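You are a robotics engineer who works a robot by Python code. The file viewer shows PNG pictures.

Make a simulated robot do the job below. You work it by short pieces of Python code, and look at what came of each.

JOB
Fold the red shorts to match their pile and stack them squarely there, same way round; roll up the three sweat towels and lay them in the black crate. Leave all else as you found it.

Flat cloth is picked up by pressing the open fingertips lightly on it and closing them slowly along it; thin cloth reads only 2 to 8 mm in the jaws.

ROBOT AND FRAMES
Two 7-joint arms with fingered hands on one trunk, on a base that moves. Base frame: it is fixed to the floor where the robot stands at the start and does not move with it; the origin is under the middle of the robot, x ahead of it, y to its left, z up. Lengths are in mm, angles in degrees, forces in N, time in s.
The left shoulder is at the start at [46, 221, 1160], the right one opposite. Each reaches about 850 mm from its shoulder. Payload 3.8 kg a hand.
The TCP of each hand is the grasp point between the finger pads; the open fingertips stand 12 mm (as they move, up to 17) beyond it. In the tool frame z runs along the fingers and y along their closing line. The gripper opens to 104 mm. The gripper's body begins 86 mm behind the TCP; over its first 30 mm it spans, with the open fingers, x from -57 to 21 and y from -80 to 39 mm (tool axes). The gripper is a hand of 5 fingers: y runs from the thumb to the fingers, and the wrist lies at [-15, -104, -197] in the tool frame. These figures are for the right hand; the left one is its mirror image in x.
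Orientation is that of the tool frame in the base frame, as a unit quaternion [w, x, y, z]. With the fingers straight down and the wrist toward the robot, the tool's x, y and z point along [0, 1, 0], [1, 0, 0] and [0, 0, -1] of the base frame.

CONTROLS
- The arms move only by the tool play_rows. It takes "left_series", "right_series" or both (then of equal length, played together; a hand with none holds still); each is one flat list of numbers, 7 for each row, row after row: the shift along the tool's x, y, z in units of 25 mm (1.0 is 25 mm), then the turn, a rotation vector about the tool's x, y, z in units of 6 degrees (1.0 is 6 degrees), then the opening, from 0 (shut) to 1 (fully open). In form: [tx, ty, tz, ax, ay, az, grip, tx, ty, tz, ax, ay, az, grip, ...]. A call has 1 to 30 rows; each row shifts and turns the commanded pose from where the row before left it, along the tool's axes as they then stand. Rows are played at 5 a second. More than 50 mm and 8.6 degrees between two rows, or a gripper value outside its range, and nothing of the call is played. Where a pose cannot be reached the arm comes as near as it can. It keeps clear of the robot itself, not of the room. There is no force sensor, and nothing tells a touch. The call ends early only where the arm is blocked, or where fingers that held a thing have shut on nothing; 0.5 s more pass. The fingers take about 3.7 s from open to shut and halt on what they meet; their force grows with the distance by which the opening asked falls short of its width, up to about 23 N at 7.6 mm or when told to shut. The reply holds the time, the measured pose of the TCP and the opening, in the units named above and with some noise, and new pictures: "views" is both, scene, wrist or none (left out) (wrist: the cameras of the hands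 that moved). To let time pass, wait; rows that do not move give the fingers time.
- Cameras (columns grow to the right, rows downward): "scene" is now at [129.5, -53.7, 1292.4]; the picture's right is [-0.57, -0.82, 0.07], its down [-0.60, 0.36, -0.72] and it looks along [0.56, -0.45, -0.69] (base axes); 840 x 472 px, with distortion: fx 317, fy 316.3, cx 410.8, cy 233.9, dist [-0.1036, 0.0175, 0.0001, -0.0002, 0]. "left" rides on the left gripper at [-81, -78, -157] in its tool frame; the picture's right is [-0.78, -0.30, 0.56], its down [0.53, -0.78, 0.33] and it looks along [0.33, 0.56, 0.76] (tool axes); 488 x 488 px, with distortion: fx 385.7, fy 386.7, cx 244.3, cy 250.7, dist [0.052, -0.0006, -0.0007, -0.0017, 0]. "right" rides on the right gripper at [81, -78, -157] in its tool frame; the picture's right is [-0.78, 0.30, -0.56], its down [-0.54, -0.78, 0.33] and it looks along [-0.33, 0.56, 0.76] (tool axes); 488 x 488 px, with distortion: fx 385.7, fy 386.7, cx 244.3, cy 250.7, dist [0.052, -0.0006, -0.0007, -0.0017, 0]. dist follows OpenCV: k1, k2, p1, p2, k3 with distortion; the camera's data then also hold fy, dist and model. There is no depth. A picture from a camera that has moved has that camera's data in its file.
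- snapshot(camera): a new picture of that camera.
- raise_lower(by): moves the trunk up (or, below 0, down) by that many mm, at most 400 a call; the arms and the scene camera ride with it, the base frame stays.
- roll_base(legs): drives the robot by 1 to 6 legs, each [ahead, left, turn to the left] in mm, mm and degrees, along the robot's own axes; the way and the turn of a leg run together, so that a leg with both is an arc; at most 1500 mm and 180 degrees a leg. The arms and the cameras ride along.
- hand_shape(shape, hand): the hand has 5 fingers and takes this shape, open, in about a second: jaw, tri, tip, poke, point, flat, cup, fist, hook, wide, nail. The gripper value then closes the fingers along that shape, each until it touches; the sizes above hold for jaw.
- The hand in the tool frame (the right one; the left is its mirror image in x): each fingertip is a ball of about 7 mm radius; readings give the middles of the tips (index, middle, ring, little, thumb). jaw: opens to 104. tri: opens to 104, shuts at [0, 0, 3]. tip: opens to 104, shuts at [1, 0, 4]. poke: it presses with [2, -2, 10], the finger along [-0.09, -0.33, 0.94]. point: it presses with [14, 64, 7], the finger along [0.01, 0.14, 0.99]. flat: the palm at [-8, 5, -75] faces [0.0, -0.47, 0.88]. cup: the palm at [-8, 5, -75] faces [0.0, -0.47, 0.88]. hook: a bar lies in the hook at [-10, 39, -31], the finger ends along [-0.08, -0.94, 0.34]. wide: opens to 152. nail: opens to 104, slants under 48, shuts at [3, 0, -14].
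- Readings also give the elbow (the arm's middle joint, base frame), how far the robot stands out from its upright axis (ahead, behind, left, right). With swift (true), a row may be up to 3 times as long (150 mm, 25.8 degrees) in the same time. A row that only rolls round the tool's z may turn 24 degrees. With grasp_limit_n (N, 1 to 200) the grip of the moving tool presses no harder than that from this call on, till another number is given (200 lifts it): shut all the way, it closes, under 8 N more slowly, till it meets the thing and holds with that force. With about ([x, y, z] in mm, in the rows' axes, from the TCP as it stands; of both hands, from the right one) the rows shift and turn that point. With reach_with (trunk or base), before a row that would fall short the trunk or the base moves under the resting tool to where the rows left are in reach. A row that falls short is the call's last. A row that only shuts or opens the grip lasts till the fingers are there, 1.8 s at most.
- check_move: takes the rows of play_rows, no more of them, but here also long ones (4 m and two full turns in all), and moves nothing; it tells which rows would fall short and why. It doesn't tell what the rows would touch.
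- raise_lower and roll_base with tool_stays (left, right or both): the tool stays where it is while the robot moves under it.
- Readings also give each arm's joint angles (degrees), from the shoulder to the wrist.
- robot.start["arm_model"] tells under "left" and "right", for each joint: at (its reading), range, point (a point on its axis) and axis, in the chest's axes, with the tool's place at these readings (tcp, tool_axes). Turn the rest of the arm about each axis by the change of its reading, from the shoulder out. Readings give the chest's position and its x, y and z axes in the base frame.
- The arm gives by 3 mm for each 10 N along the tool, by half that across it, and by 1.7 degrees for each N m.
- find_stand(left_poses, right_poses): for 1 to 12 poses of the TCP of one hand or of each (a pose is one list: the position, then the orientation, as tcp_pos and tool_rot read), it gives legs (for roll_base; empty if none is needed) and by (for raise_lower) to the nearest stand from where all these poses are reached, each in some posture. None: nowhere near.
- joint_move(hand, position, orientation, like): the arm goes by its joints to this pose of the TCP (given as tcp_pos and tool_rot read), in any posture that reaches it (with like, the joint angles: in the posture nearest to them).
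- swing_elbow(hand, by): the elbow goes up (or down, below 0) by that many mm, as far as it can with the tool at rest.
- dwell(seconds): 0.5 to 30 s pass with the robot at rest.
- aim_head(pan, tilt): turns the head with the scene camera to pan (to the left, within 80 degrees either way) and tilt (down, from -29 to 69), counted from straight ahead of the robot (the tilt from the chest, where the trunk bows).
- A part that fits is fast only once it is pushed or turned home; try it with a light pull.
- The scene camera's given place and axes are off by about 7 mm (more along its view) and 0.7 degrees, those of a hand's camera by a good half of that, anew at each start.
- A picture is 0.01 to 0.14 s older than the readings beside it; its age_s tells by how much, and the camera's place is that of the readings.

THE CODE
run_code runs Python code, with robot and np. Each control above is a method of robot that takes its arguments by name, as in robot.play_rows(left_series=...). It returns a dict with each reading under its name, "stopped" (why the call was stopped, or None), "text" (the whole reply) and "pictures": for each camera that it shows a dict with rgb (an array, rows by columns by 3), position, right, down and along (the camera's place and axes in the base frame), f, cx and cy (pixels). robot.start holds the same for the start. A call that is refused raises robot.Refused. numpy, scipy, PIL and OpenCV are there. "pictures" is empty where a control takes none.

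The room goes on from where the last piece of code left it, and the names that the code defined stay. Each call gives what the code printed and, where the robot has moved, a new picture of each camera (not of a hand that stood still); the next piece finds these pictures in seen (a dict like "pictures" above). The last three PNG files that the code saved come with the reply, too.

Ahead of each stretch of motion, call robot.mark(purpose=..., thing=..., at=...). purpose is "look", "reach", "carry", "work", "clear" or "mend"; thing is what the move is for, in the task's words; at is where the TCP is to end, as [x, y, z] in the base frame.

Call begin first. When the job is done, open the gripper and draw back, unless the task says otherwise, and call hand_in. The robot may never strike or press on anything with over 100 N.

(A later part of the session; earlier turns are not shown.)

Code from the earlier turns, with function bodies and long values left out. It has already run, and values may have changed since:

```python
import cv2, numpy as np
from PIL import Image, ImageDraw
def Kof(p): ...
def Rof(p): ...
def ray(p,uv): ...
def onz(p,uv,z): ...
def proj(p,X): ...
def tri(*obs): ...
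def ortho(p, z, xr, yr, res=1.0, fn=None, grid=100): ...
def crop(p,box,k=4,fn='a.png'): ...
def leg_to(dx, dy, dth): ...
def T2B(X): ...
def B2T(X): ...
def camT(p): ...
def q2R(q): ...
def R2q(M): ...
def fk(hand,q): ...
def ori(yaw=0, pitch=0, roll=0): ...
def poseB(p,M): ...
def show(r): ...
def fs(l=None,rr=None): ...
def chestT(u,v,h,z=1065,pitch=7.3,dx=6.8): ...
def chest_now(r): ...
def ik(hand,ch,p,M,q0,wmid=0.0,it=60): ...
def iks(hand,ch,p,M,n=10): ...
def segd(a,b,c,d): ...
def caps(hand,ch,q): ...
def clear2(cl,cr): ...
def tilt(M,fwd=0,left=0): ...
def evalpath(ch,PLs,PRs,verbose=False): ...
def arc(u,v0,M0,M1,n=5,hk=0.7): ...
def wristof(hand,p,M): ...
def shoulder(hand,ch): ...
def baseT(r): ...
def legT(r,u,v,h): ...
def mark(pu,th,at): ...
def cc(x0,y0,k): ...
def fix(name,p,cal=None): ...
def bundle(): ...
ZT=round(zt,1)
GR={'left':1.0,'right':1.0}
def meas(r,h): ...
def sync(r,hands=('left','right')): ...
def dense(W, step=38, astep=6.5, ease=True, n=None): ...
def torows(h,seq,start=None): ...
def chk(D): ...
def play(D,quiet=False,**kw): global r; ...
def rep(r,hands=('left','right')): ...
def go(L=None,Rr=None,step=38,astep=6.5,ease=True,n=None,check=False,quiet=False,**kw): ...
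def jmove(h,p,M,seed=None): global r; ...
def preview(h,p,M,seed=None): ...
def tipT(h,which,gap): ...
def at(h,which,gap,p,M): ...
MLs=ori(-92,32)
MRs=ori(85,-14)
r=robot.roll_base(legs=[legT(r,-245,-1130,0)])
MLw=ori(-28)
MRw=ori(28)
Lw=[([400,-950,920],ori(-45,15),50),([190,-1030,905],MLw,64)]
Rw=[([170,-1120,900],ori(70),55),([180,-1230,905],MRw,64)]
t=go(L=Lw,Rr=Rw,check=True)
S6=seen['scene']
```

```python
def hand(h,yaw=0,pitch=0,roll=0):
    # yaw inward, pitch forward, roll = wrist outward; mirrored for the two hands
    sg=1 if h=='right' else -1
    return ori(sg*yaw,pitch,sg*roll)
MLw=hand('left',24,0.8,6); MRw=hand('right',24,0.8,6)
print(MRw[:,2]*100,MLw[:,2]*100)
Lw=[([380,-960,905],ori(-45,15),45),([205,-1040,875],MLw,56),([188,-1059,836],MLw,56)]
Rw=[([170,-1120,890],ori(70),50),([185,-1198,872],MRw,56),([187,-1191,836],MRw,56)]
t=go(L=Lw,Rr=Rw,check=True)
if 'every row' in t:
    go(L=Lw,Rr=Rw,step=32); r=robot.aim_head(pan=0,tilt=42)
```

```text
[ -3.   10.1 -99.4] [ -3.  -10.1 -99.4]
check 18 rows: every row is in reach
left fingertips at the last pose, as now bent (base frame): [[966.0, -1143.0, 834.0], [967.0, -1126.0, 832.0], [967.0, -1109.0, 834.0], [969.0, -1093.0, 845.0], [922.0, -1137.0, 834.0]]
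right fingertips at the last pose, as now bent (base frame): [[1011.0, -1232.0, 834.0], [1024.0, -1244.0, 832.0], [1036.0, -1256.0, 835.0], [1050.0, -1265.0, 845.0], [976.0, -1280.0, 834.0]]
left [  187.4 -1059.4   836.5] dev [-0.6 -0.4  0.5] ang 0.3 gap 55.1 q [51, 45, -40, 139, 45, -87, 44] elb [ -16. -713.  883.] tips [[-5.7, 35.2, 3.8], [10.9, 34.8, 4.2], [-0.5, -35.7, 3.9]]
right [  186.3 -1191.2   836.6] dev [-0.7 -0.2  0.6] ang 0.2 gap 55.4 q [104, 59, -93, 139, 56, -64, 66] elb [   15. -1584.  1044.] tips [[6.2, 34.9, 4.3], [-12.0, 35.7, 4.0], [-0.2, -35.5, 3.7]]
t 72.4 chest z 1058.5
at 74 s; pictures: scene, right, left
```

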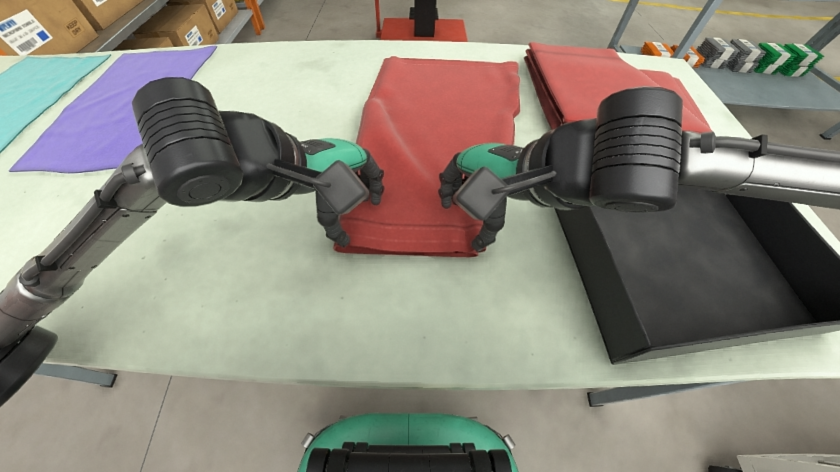

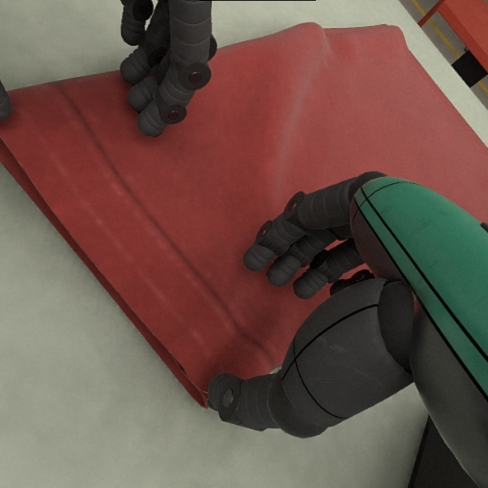

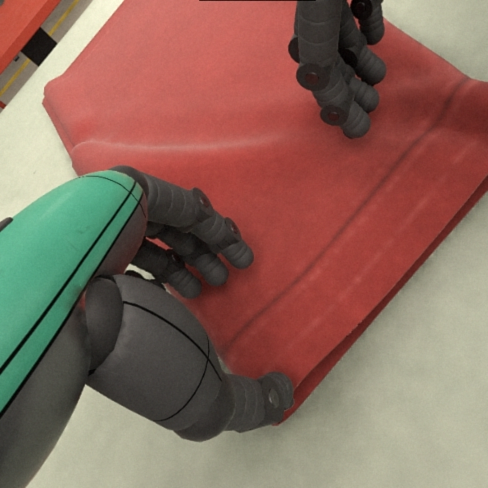

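```python
r=robot.swing_elbow(hand='left',by=110); print(r['stopped'])
go(L=[([190,-1061,817],MLw,56)],Rr=[([189,-1189,817],MRw,56)],step=8)
```

```text
None
left [  189.2 -1061.    818.7] dev [-0.8  0.   1.7] ang 0.4 gap 55.1 q [82, 59, -76, 138, 50, -68, 59] elb [   4. -672.  988.] tips [[-5.7, 35.2, 3.8], [10.9, 34.8, 4.2], [0.5, -35.0, 2.6]]
right [  187.8 -1188.7   819.7] dev [-1.2  0.3  2.7] ang 0.3 gap 56.2 q [102, 58, -94, 138, 52, -63, 66] elb [   19. -1582.  1036.] tips [[6.2, 34.9, 4.3], [-11.8, 35.2, 3.0], [-0.2, -35.5, 3.7]]
t 76.2 chest z 1059.5
at 76 s; pictures: scene, right, left
```

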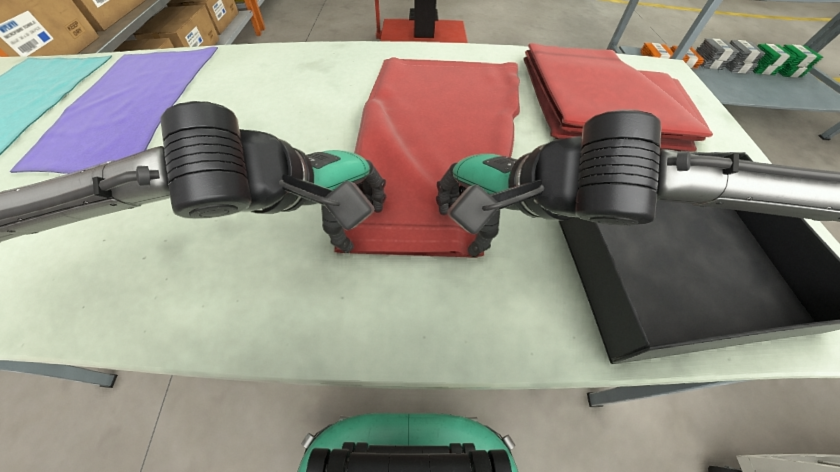

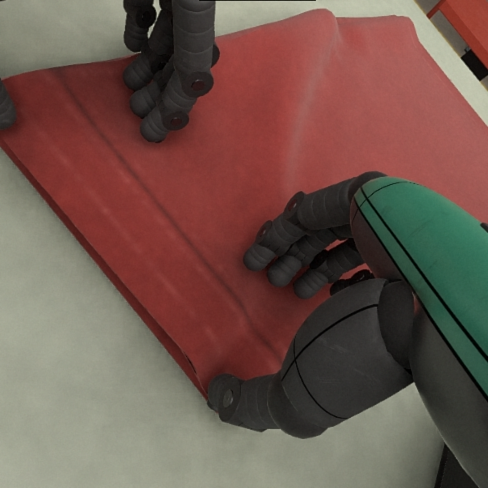

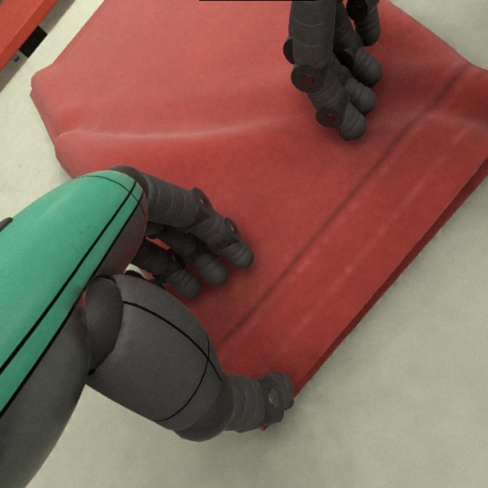

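```python
mark('work','red shorts, pinch the waistband',[190,-1125,816])
MLw=hand('left',24,2.6,6); MRw=hand('right',24,2.2,6)
go(L=[([190,-1061,815],MLw,56),([190,-1061,815],MLw,0)],Rr=[([189,-1189,816],MRw,56),([189,-1189,816],MRw,0)],ease=False,n=14,step=1)
```

```text
left [  190.5 -1062.7   819. ] dev [ 0.5 -1.7  4. ] ang 0.7 gap 11.2 q [82, 59, -76, 139, 47, -67, 60] elb [   0. -670.  986.] tips [[-6.3, 13.1, 3.4], [10.5, 13.2, 3.4], [-3.3, -2.0, -0.5]]
right [  188.6 -1187.1   820. ] dev [-0.4  1.9  4. ] ang 0.6 gap 15.8 q [101, 59, -94, 139, 49, -62, 67] elb [   16. -1583.  1034.] tips [[6.8, 16.5, 3.6], [-10.8, 17.7, 4.9], [2.3, -3.8, -2.0]]
t 80.6 chest z 1059.4
at 81 s; pictures: scene, right, left
```

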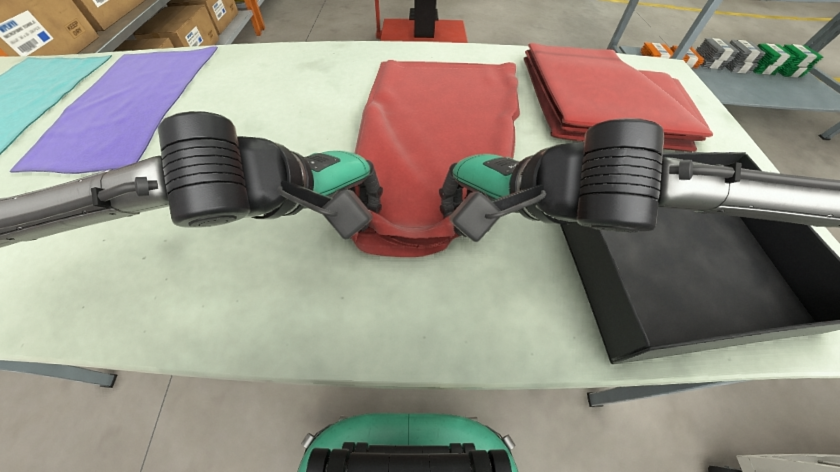

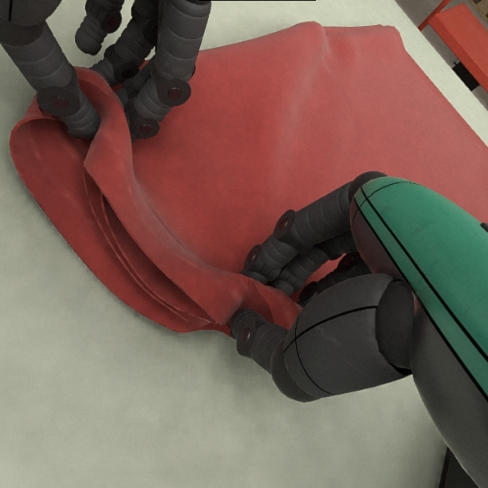

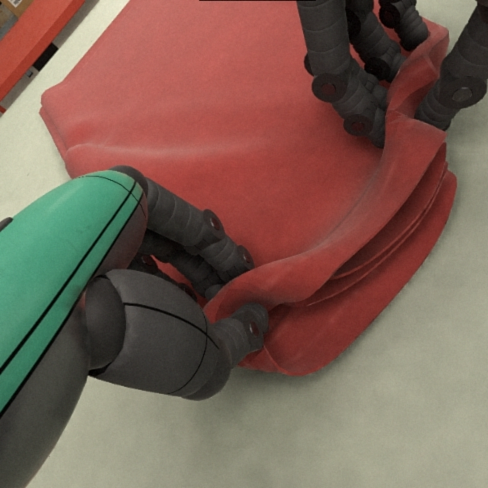

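```python
crop(seen['right'],(0,30,320,380),4,'a.png');crop(seen['left'],(180,20,488,400),4,'b.png');crop(seen['scene'],(320,170,510,270),7,'c.png')
```

```text
at 81 s; pictures: a.png, b.png, c.png
```

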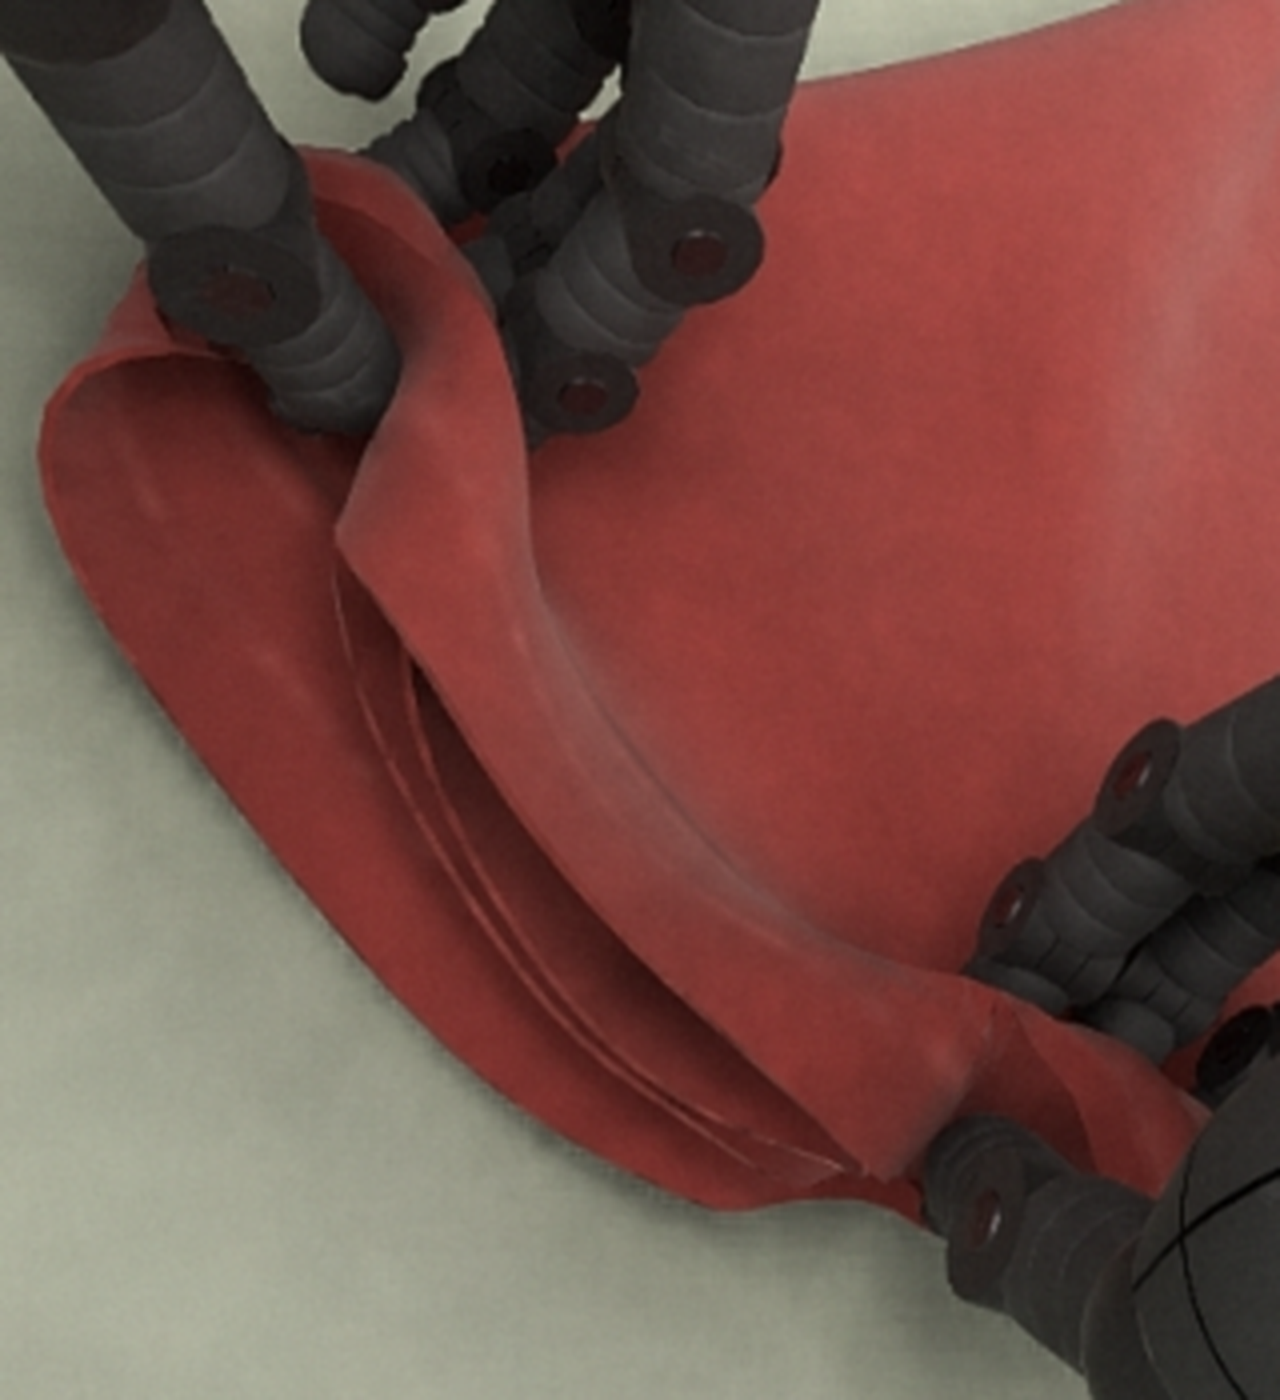

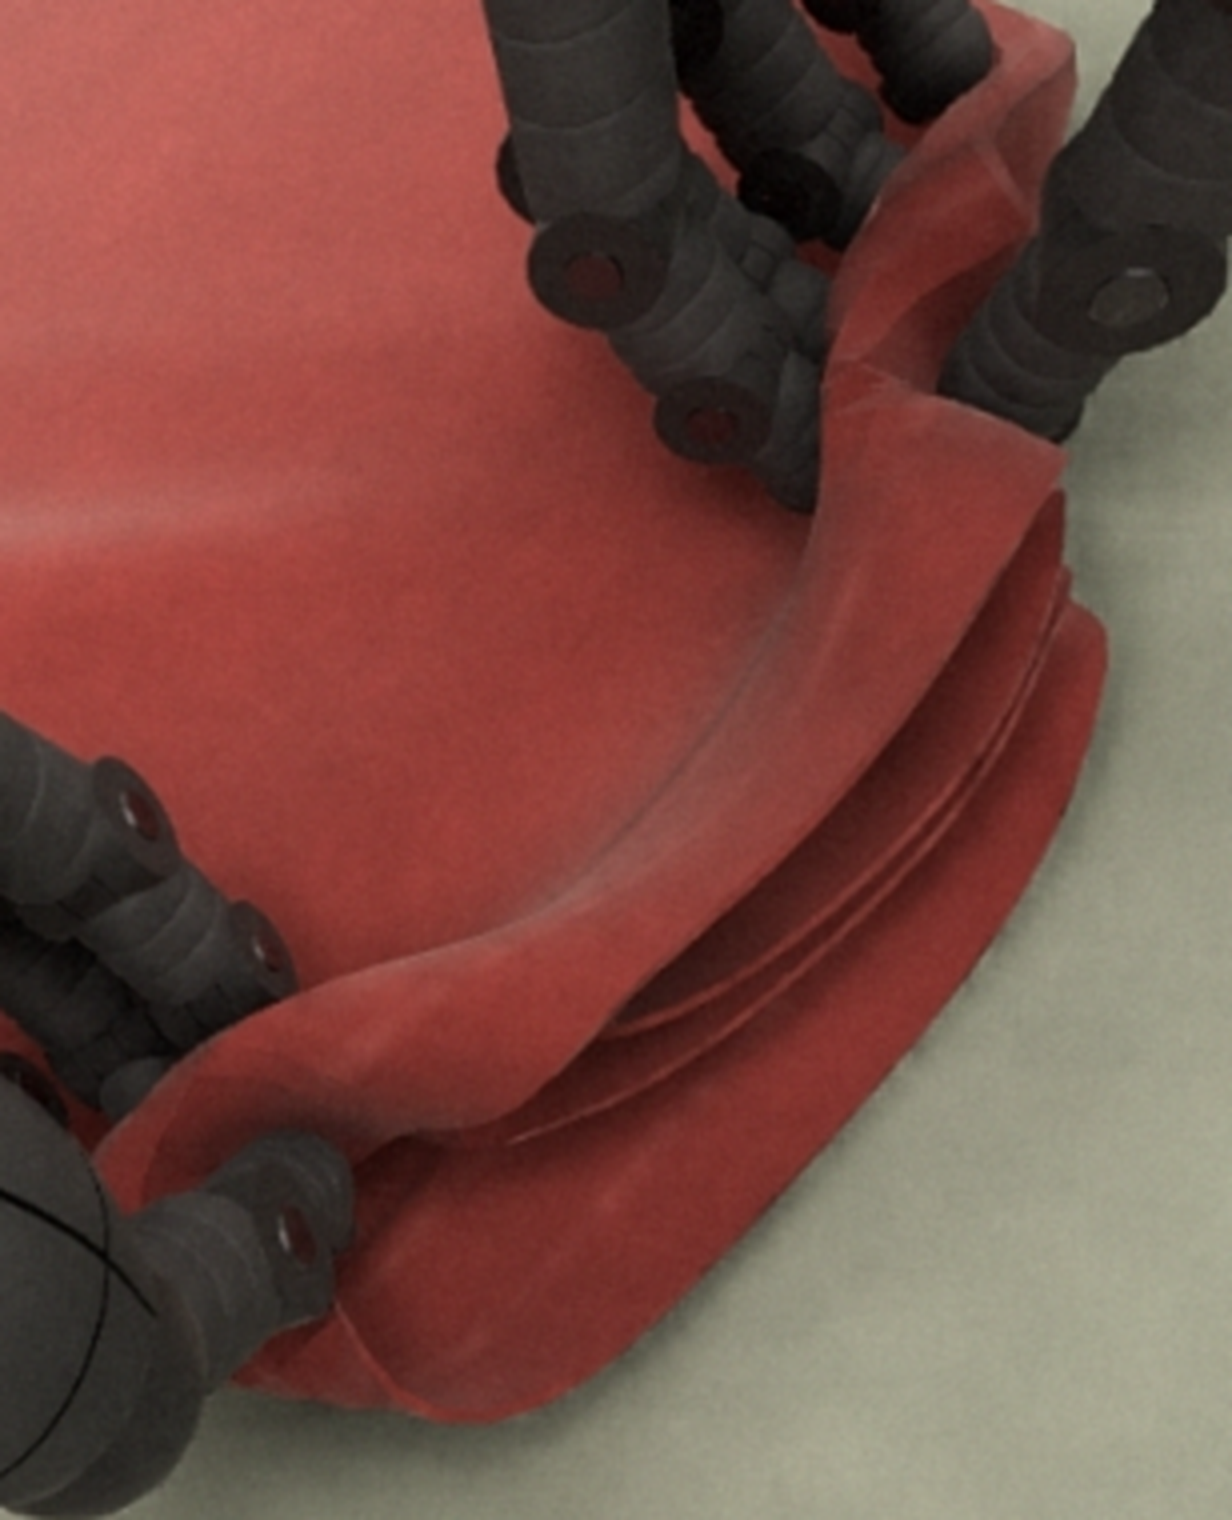

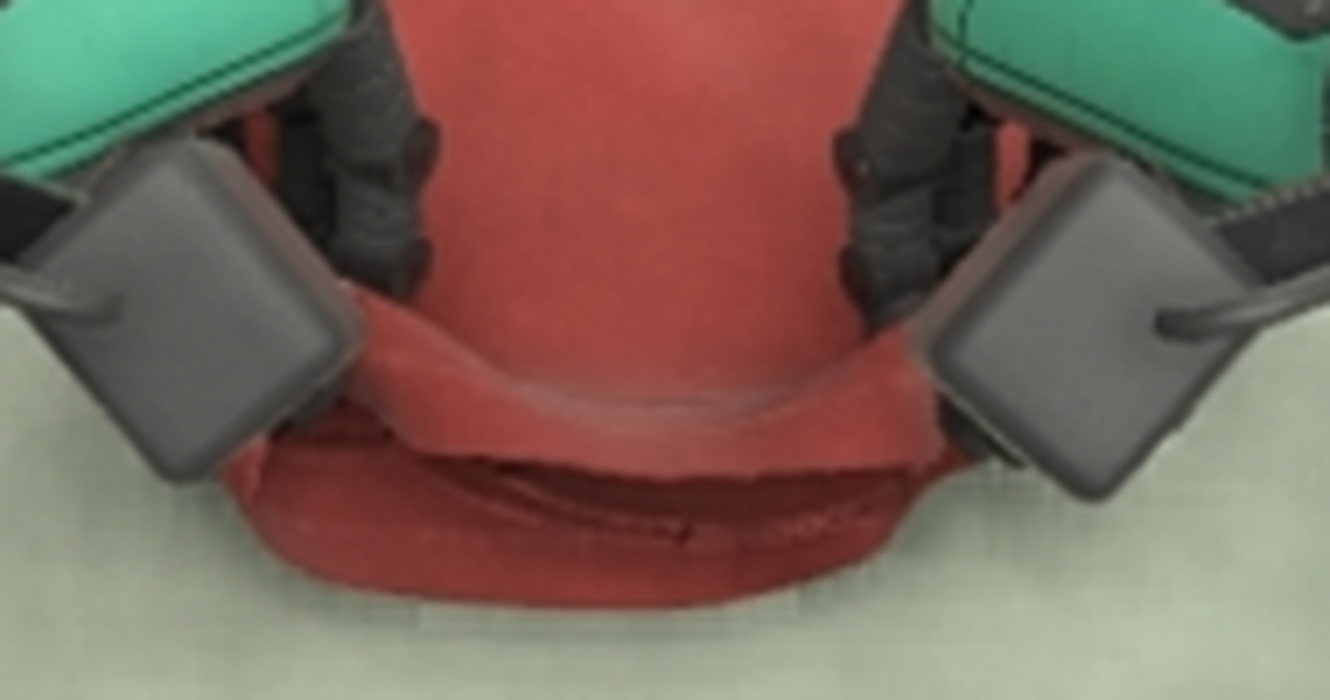

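```python
mark('work','red shorts, fold waist over the legs',[430,-1135,840])
def both(pts,dv=64,vc=None,yaw=24,roll=6):
    # pts: (u, v centre, z, pitch, gap)
    L=[([u,v+dv,z],hand('left',yaw,p,roll),g) for u,v,z,p,g in pts]; Rr=[([u,v-dv,z],hand('right',yaw,p,roll),g) for u,v,z,p,g in pts]
    return dict(L=L,Rr=Rr)
W=both([(194,-1125,850,3,0),(212,-1126,940,3,0),(245,-1128,1015,0,0)],dv=66)
t=go(**W,check=True)
if 'every row' in t: go(**W,step=24)
```

```text
check 8 rows: every row is in reach
left fingertips at the last pose, as now bent (base frame): [[1012.0, -1124.0, 1012.0], [1011.0, -1107.0, 1011.0], [1010.0, -1089.0, 1012.0], [1009.0, -1073.0, 1023.0], [996.0, -1120.0, 1017.0]]
right fingertips at the last pose, as now bent (base frame): [[1055.0, -1221.0, 1012.0], [1069.0, -1232.0, 1011.0], [1079.0, -1247.0, 1012.0], [1090.0, -1257.0, 1023.0], [1046.0, -1239.0, 1017.0]]
left [  244.6 -1062.3  1015. ] dev [-0.4 -0.3  0. ] ang 0.3 gap 5.0 q [106, 47, -62, 118, 81, -86, 48] elb [  57. -712. 1064.] tips [[-6.6, 13.2, 5.2], [12.3, 10.5, 3.2], [-3.0, -2.3, -0.1]]
right [  244.1 -1192.1  1015.4] dev [-0.9  1.9  0.4] ang 0.3 gap 11.2 q [120, 51, -78, 118, 87, -77, 49] elb [   40. -1555.  1109.] tips [[7.4, 14.7, 3.6], [-10.2, 15.5, 3.8], [1.9, -4.0, 0.4]]
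t 83.5 chest z 1058.4
at 84 s; pictures: scene, right, left
```

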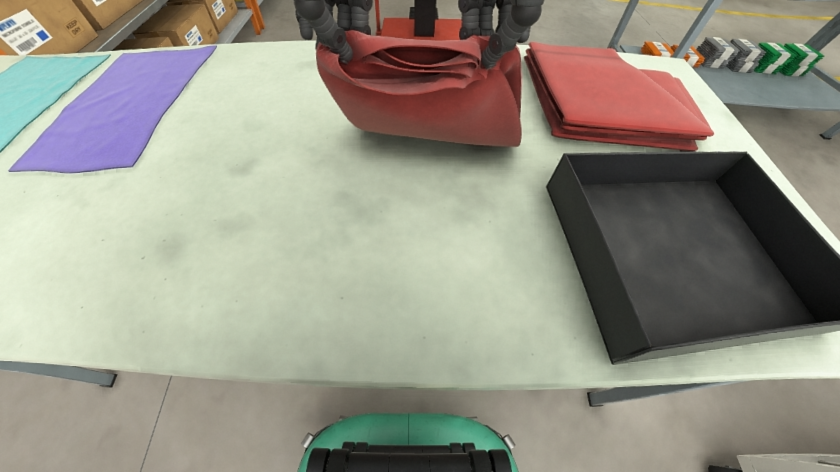

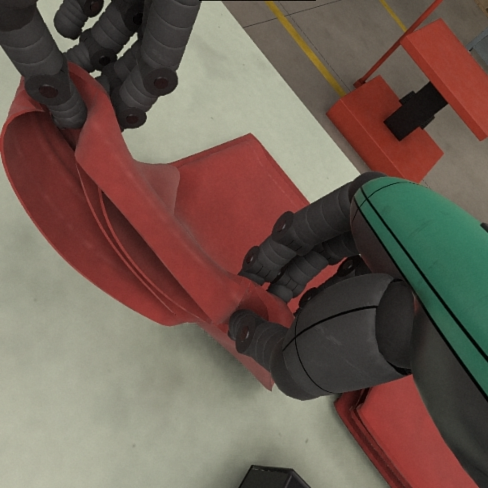

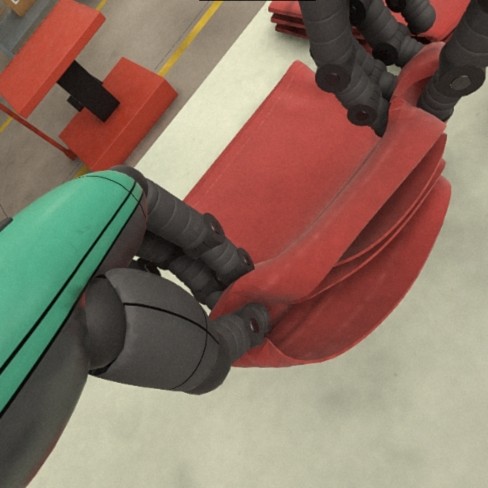

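```python
a=ortho(fix('left',seen['left']),ZT+8,(200,700),(-1400,-950),0.7,None,50)
b=ortho(fix('right',seen['right']),ZT+8,(200,700),(-1400,-950),0.7,None,50)
Image.fromarray(np.hstack([a,b])).save('a.png')
crop(seen['scene'],(290,0,560,170),5,'b.png')
print(onz(fix('scene',seen['scene']),[(362,131),(520,146)],815))
```

```text
[[  380.3 -1045.1   815. ]
 [  350.6 -1304.3   815. ]]
at 84 s; pictures: a.png, b.png
```

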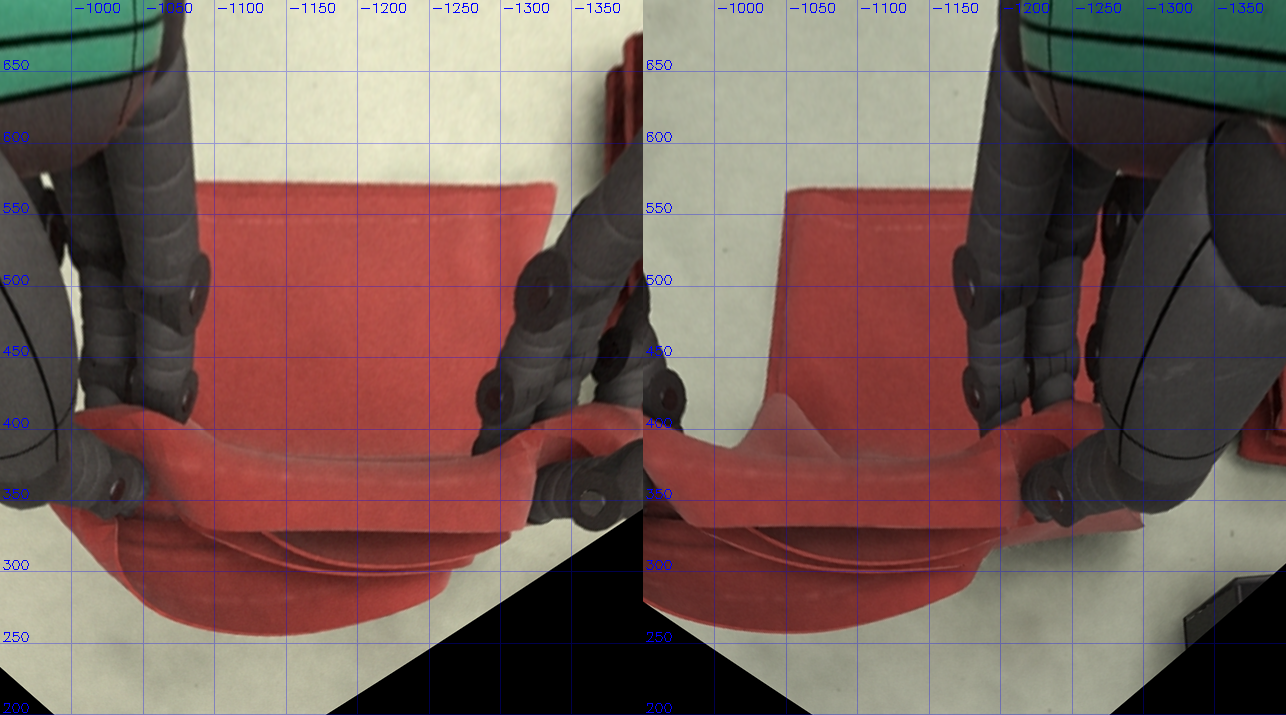

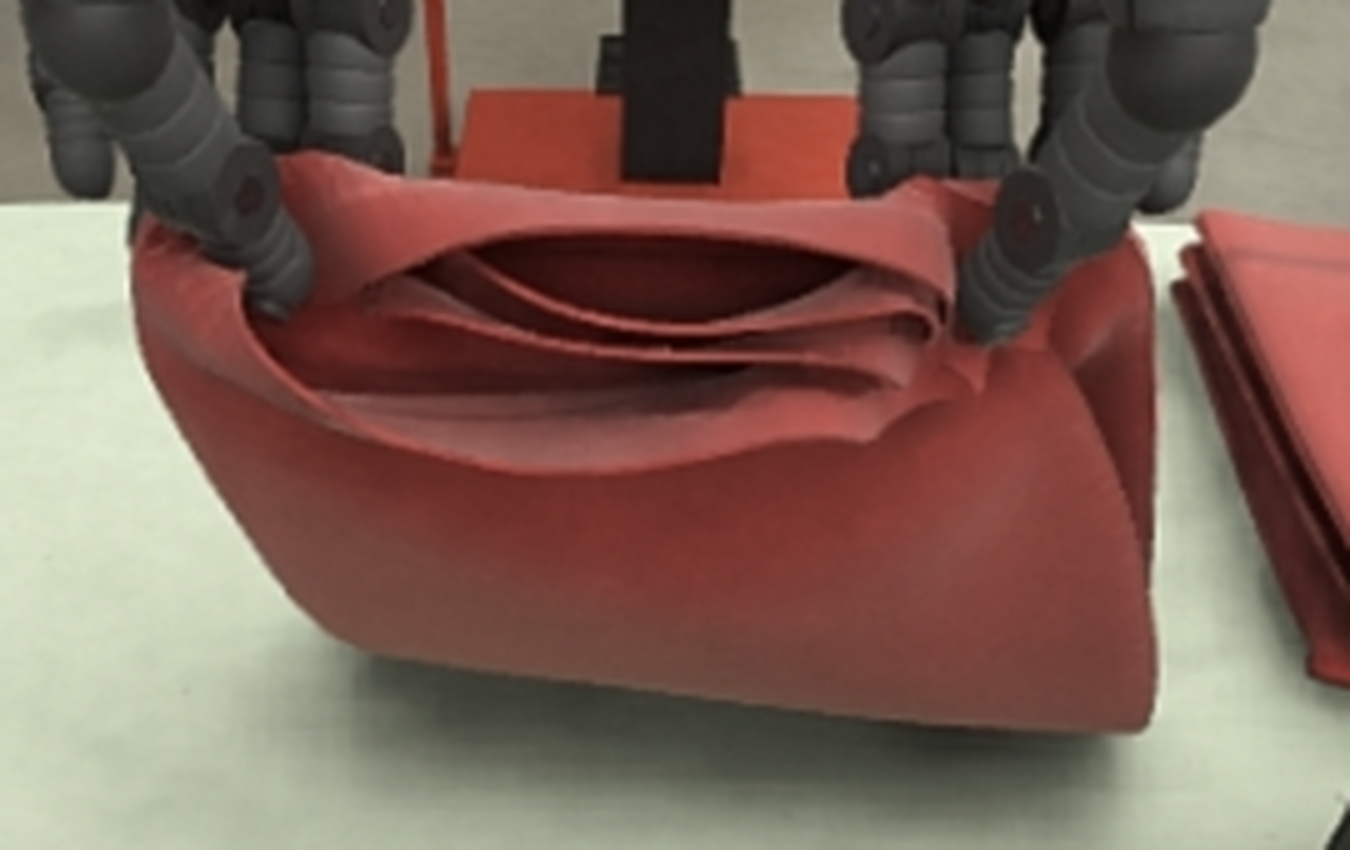

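```python
W=both([(238,-1128,1078,0,0),(300,-1130,1030,0,0),(395,-1132,945,0,0)],dv=66)
t=go(**W,check=True)
if 'every row' in t: go(**W,step=22)
a=ortho(fix('left',seen['left'] if False else robot.snapshot(camera='left')['pictures']['left']),ZT+8,(200,700),(-1400,-950),0.7,None,50)
def snap(c): return robot.snapshot(camera=c)['pictures'][c]
b=ortho(fix('right',snap('right')),ZT+8,(200,700),(-1400,-950),0.7,None,50)
Image.fromarray(np.hstack([a,b])).save('a.png')
ortho(fix('scene',snap('scene')),ZT+12,(100,700),(-1400,-950),0.7,'b.png',50)
```

```text
check 9 rows: every row is in reach
left fingertips at the last pose, as now bent (base frame): [[1152.0, -1068.0, 941.0], [1148.0, -1050.0, 940.0], [1143.0, -1034.0, 942.0], [1144.0, -1018.0, 953.0], [1136.0, -1064.0, 946.0]]
right fingertips at the last pose, as now bent (base frame): [[1195.0, -1166.0, 943.0], [1208.0, -1178.0, 941.0], [1216.0, -1194.0, 943.0], [1228.0, -1204.0, 953.0], [1185.0, -1184.0, 946.0]]
left [  393.9 -1067.2   945.9] dev [-1.1 -1.2  0.9] ang 0.3 gap 5.0 q [101, 34, -68, 87, 73, -73, 29] elb [  96. -765. 1038.] tips [[-6.6, 13.2, 5.2], [10.8, 9.7, 4.4], [-3.0, -2.3, -0.1]]
right [  393.6 -1196.8   945.9] dev [-1.4  1.2  0.9] ang 0.2 gap 11.2 q [111, 38, -83, 88, 82, -65, 31] elb [   88. -1505.  1077.] tips [[8.0, 14.8, 4.1], [-10.2, 15.5, 3.8], [1.9, -4.0, 0.4]]
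t 87.1 chest z 1057.9
at 87 s; pictures: scene, right, left, a.png, b.png
```

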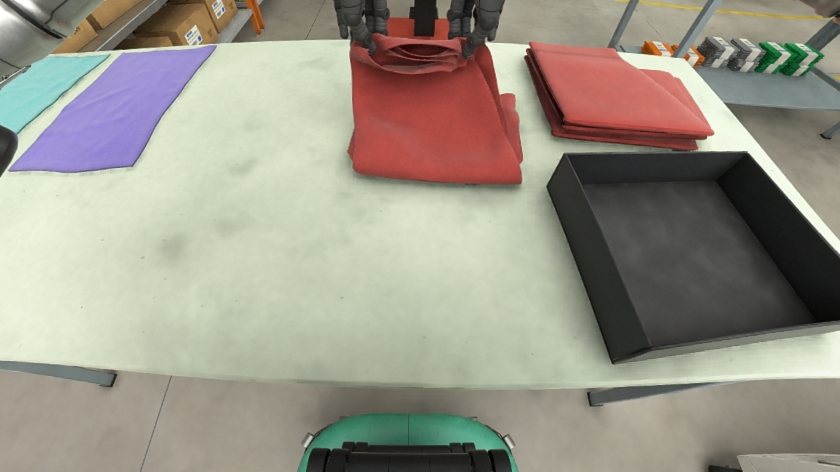

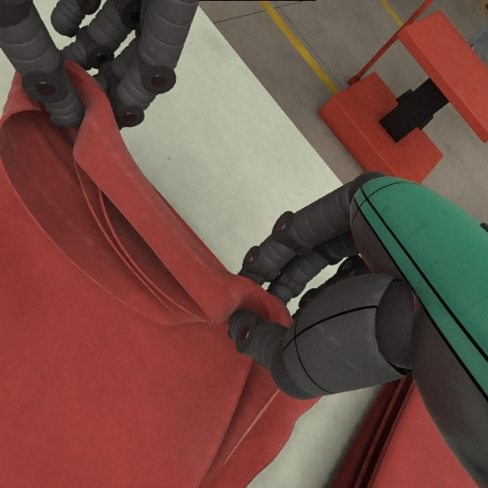

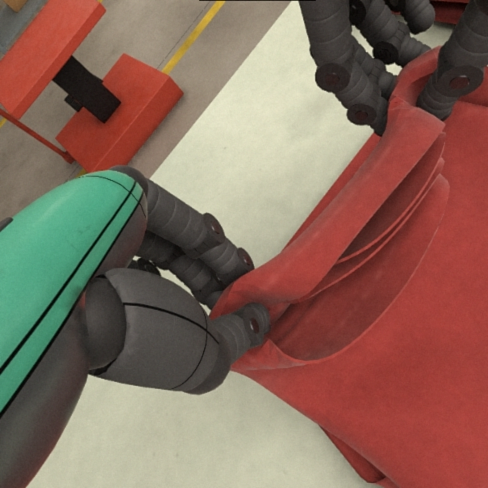

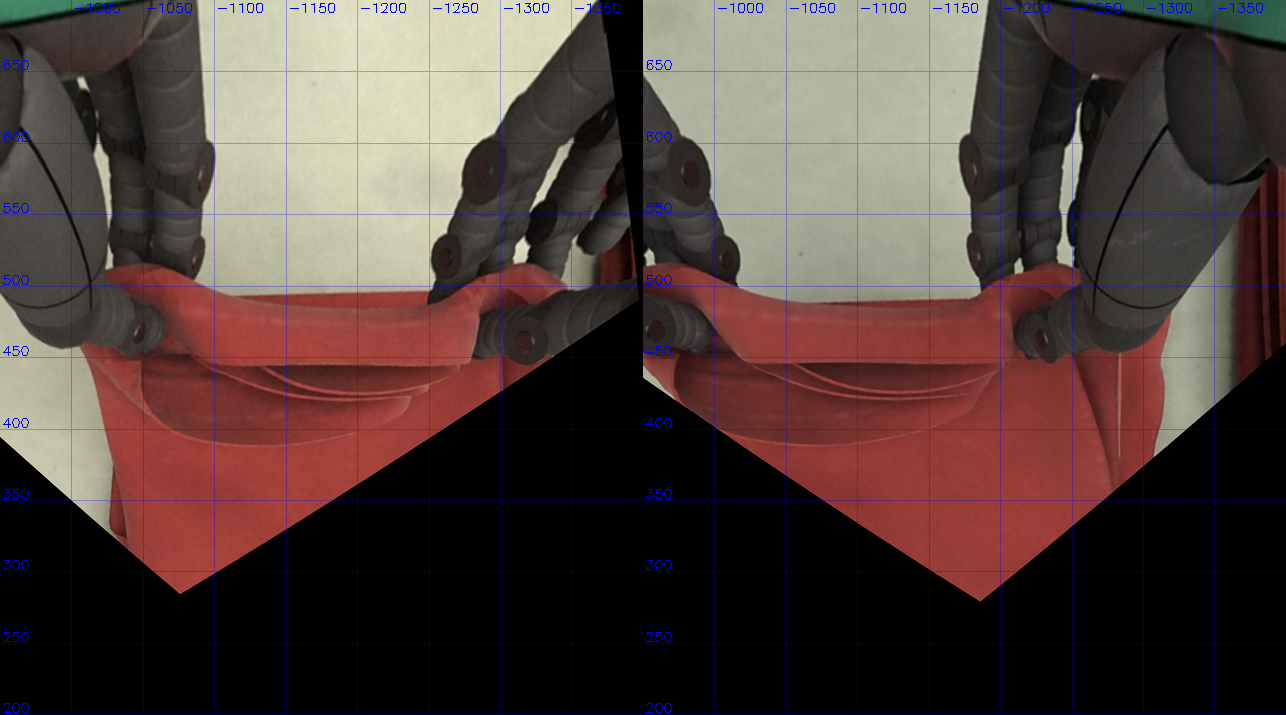

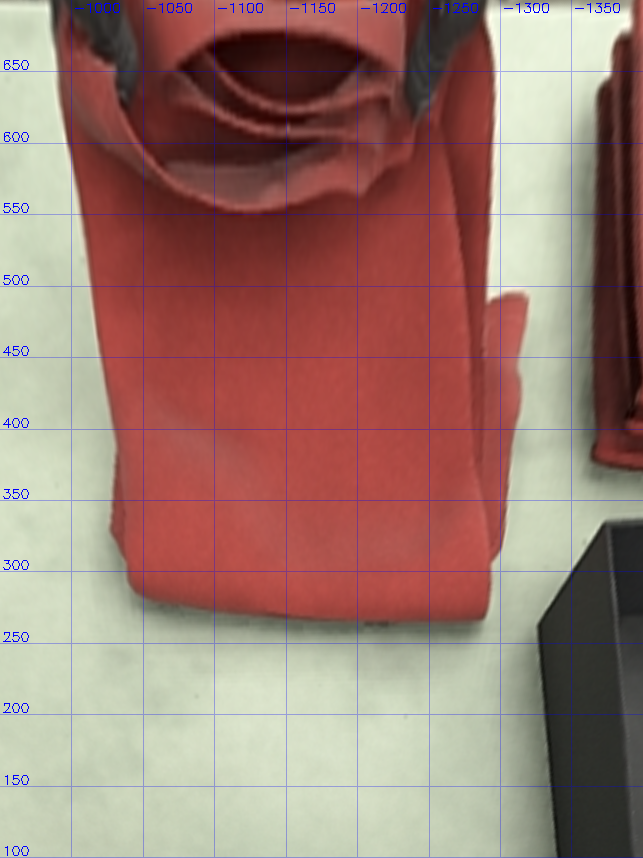

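```python
W=both([(455,-1130,890,2,0),(492,-1128,850,6,0),(500,-1127,833,8,0)],dv=66)
t=go(**W,check=True)
if 'every row' in t: go(**W,step=20)
ortho(fix('scene',snap('scene')),ZT+12,(150,700),(-1400,-950),0.6,'a.png',50)
```

```text
check 6 rows: every row is in reach
left fingertips at the last pose, as now bent (base frame): [[1247.0, -1022.0, 832.0], [1243.0, -1005.0, 830.0], [1237.0, -988.0, 831.0], [1238.0, -972.0, 842.0], [1230.0, -1018.0, 834.0]]
right fingertips at the last pose, as now bent (base frame): [[1289.0, -1119.0, 833.0], [1303.0, -1132.0, 831.0], [1311.0, -1149.0, 832.0], [1322.0, -1159.0, 843.0], [1280.0, -1138.0, 834.0]]
left [  498.5 -1062.4   835. ] dev [-1.5 -1.4  2. ] ang 0.4 gap 4.7 q [91, 24, -71, 62, 69, -50, 14] elb [ 110. -812.  991.] tips [[-6.6, 13.2, 5.2], [10.8, 9.7, 4.4], [-3.0, -2.3, -0.1]]
right [  499.7 -1192.3   834.5] dev [-0.3  0.7  1.5] ang 0.0 gap 10.8 q [99, 26, -85, 63, 78, -44, 17] elb [  115. -1451.  1020.] tips [[8.0, 15.7, 4.1], [-11.3, 14.6, 3.5], [3.6, -3.5, -0.2]]
t 89.8 chest z 1058.8
at 90 s; pictures: scene, right, left, a.png
```

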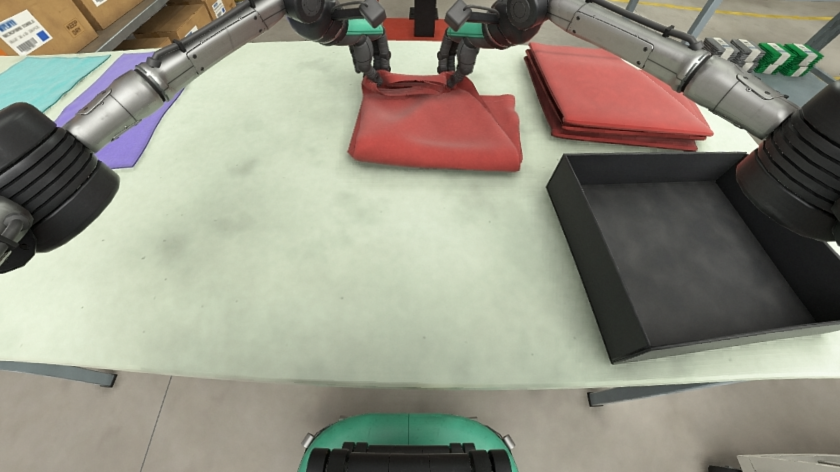

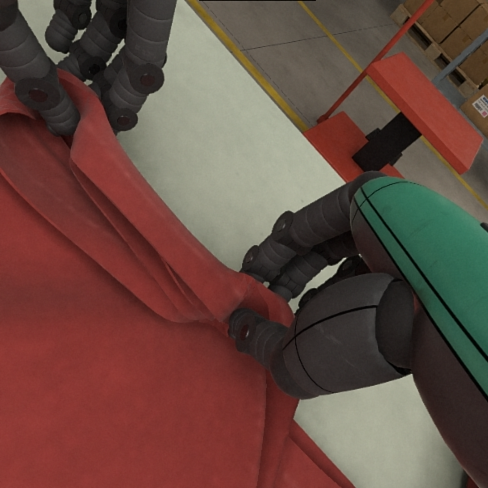

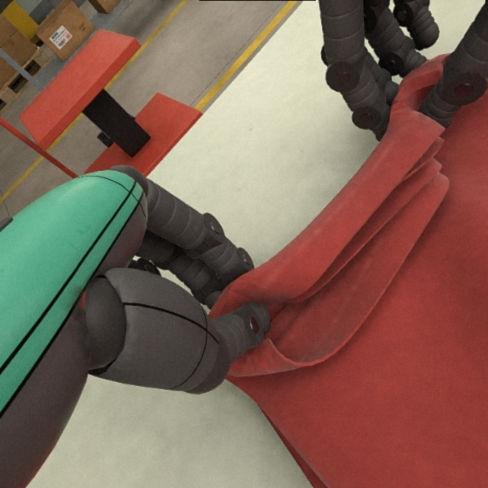

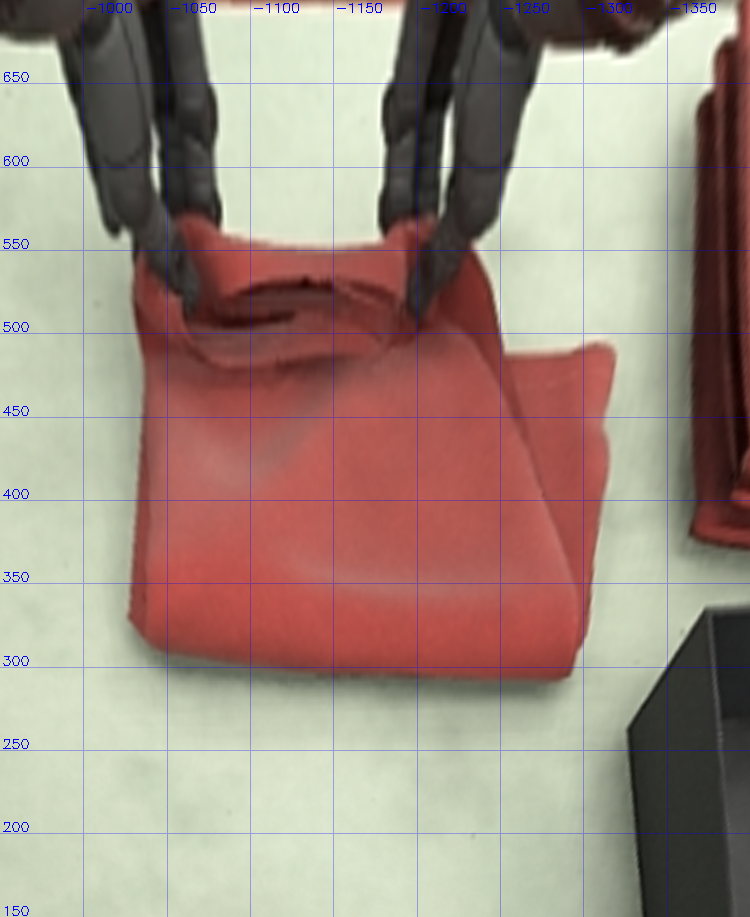

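```python
def both_tip(which,pts,yaw=24,roll=6):
    # pts: (u, v centre, half spacing, z of the tip's middle, pitch, gap)
    L=[at('left',which,g,[u,v+dv,z],hand('left',yaw,p,roll)) for u,v,dv,z,p,g in pts]; Rr=[at('right',which,g,[u,v-dv,z],hand('right',yaw,p,roll)) for u,v,dv,z,p,g in pts]
    return dict(L=L,Rr=Rr)
GR['left']=GR['right']=4/104
W=both_tip('thumb',[(488,-1127,68,834,22,36)])
mark('work','red shorts, unroll the waistband',W['L'][0][0])
t=go(**W,check=True)
if 'every row' in t: go(**W,ease=False,n=8)
crop(snap('scene'),(330,20,550,190),6,'a.png')
```

```text
check 8 rows: every row is in reach
left fingertips at the last pose, as now bent (base frame): [[1257.0, -1025.0, 849.0], [1254.0, -1008.0, 846.0], [1248.0, -992.0, 845.0], [1246.0, -975.0, 857.0], [1240.0, -1021.0, 847.0]]
right fingertips at the last pose, as now bent (base frame): [[1294.0, -1109.0, 851.0], [1307.0, -1123.0, 848.0], [1315.0, -1139.0, 848.0], [1325.0, -1151.0, 858.0], [1284.0, -1127.0, 846.0]]
left [  507.2 -1067.9   847.5] dev [-1.1 -0.2  1.3] ang 0.2 gap 34.2 q [86, 30, -69, 73, 58, -36, 22] elb [  92. -783.  971.] tips [[-5.3, 25.2, 3.5], [11.3, 25.4, 3.9], [0.5, -26.3, 3.7]]
right [  507.7 -1185.8   846.9] dev [-0.6  0.5  0.7] ang 0.3 gap 34.2 q [96, 32, -86, 73, 62, -30, 30] elb [  100. -1479.  1010.] tips [[5.8, 24.8, 4.1], [-10.9, 25.0, 3.1], [0.0, -25.8, 3.1]]
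t 91.8 chest z 1059.5
at 92 s; pictures: scene, right, left, a.png
```

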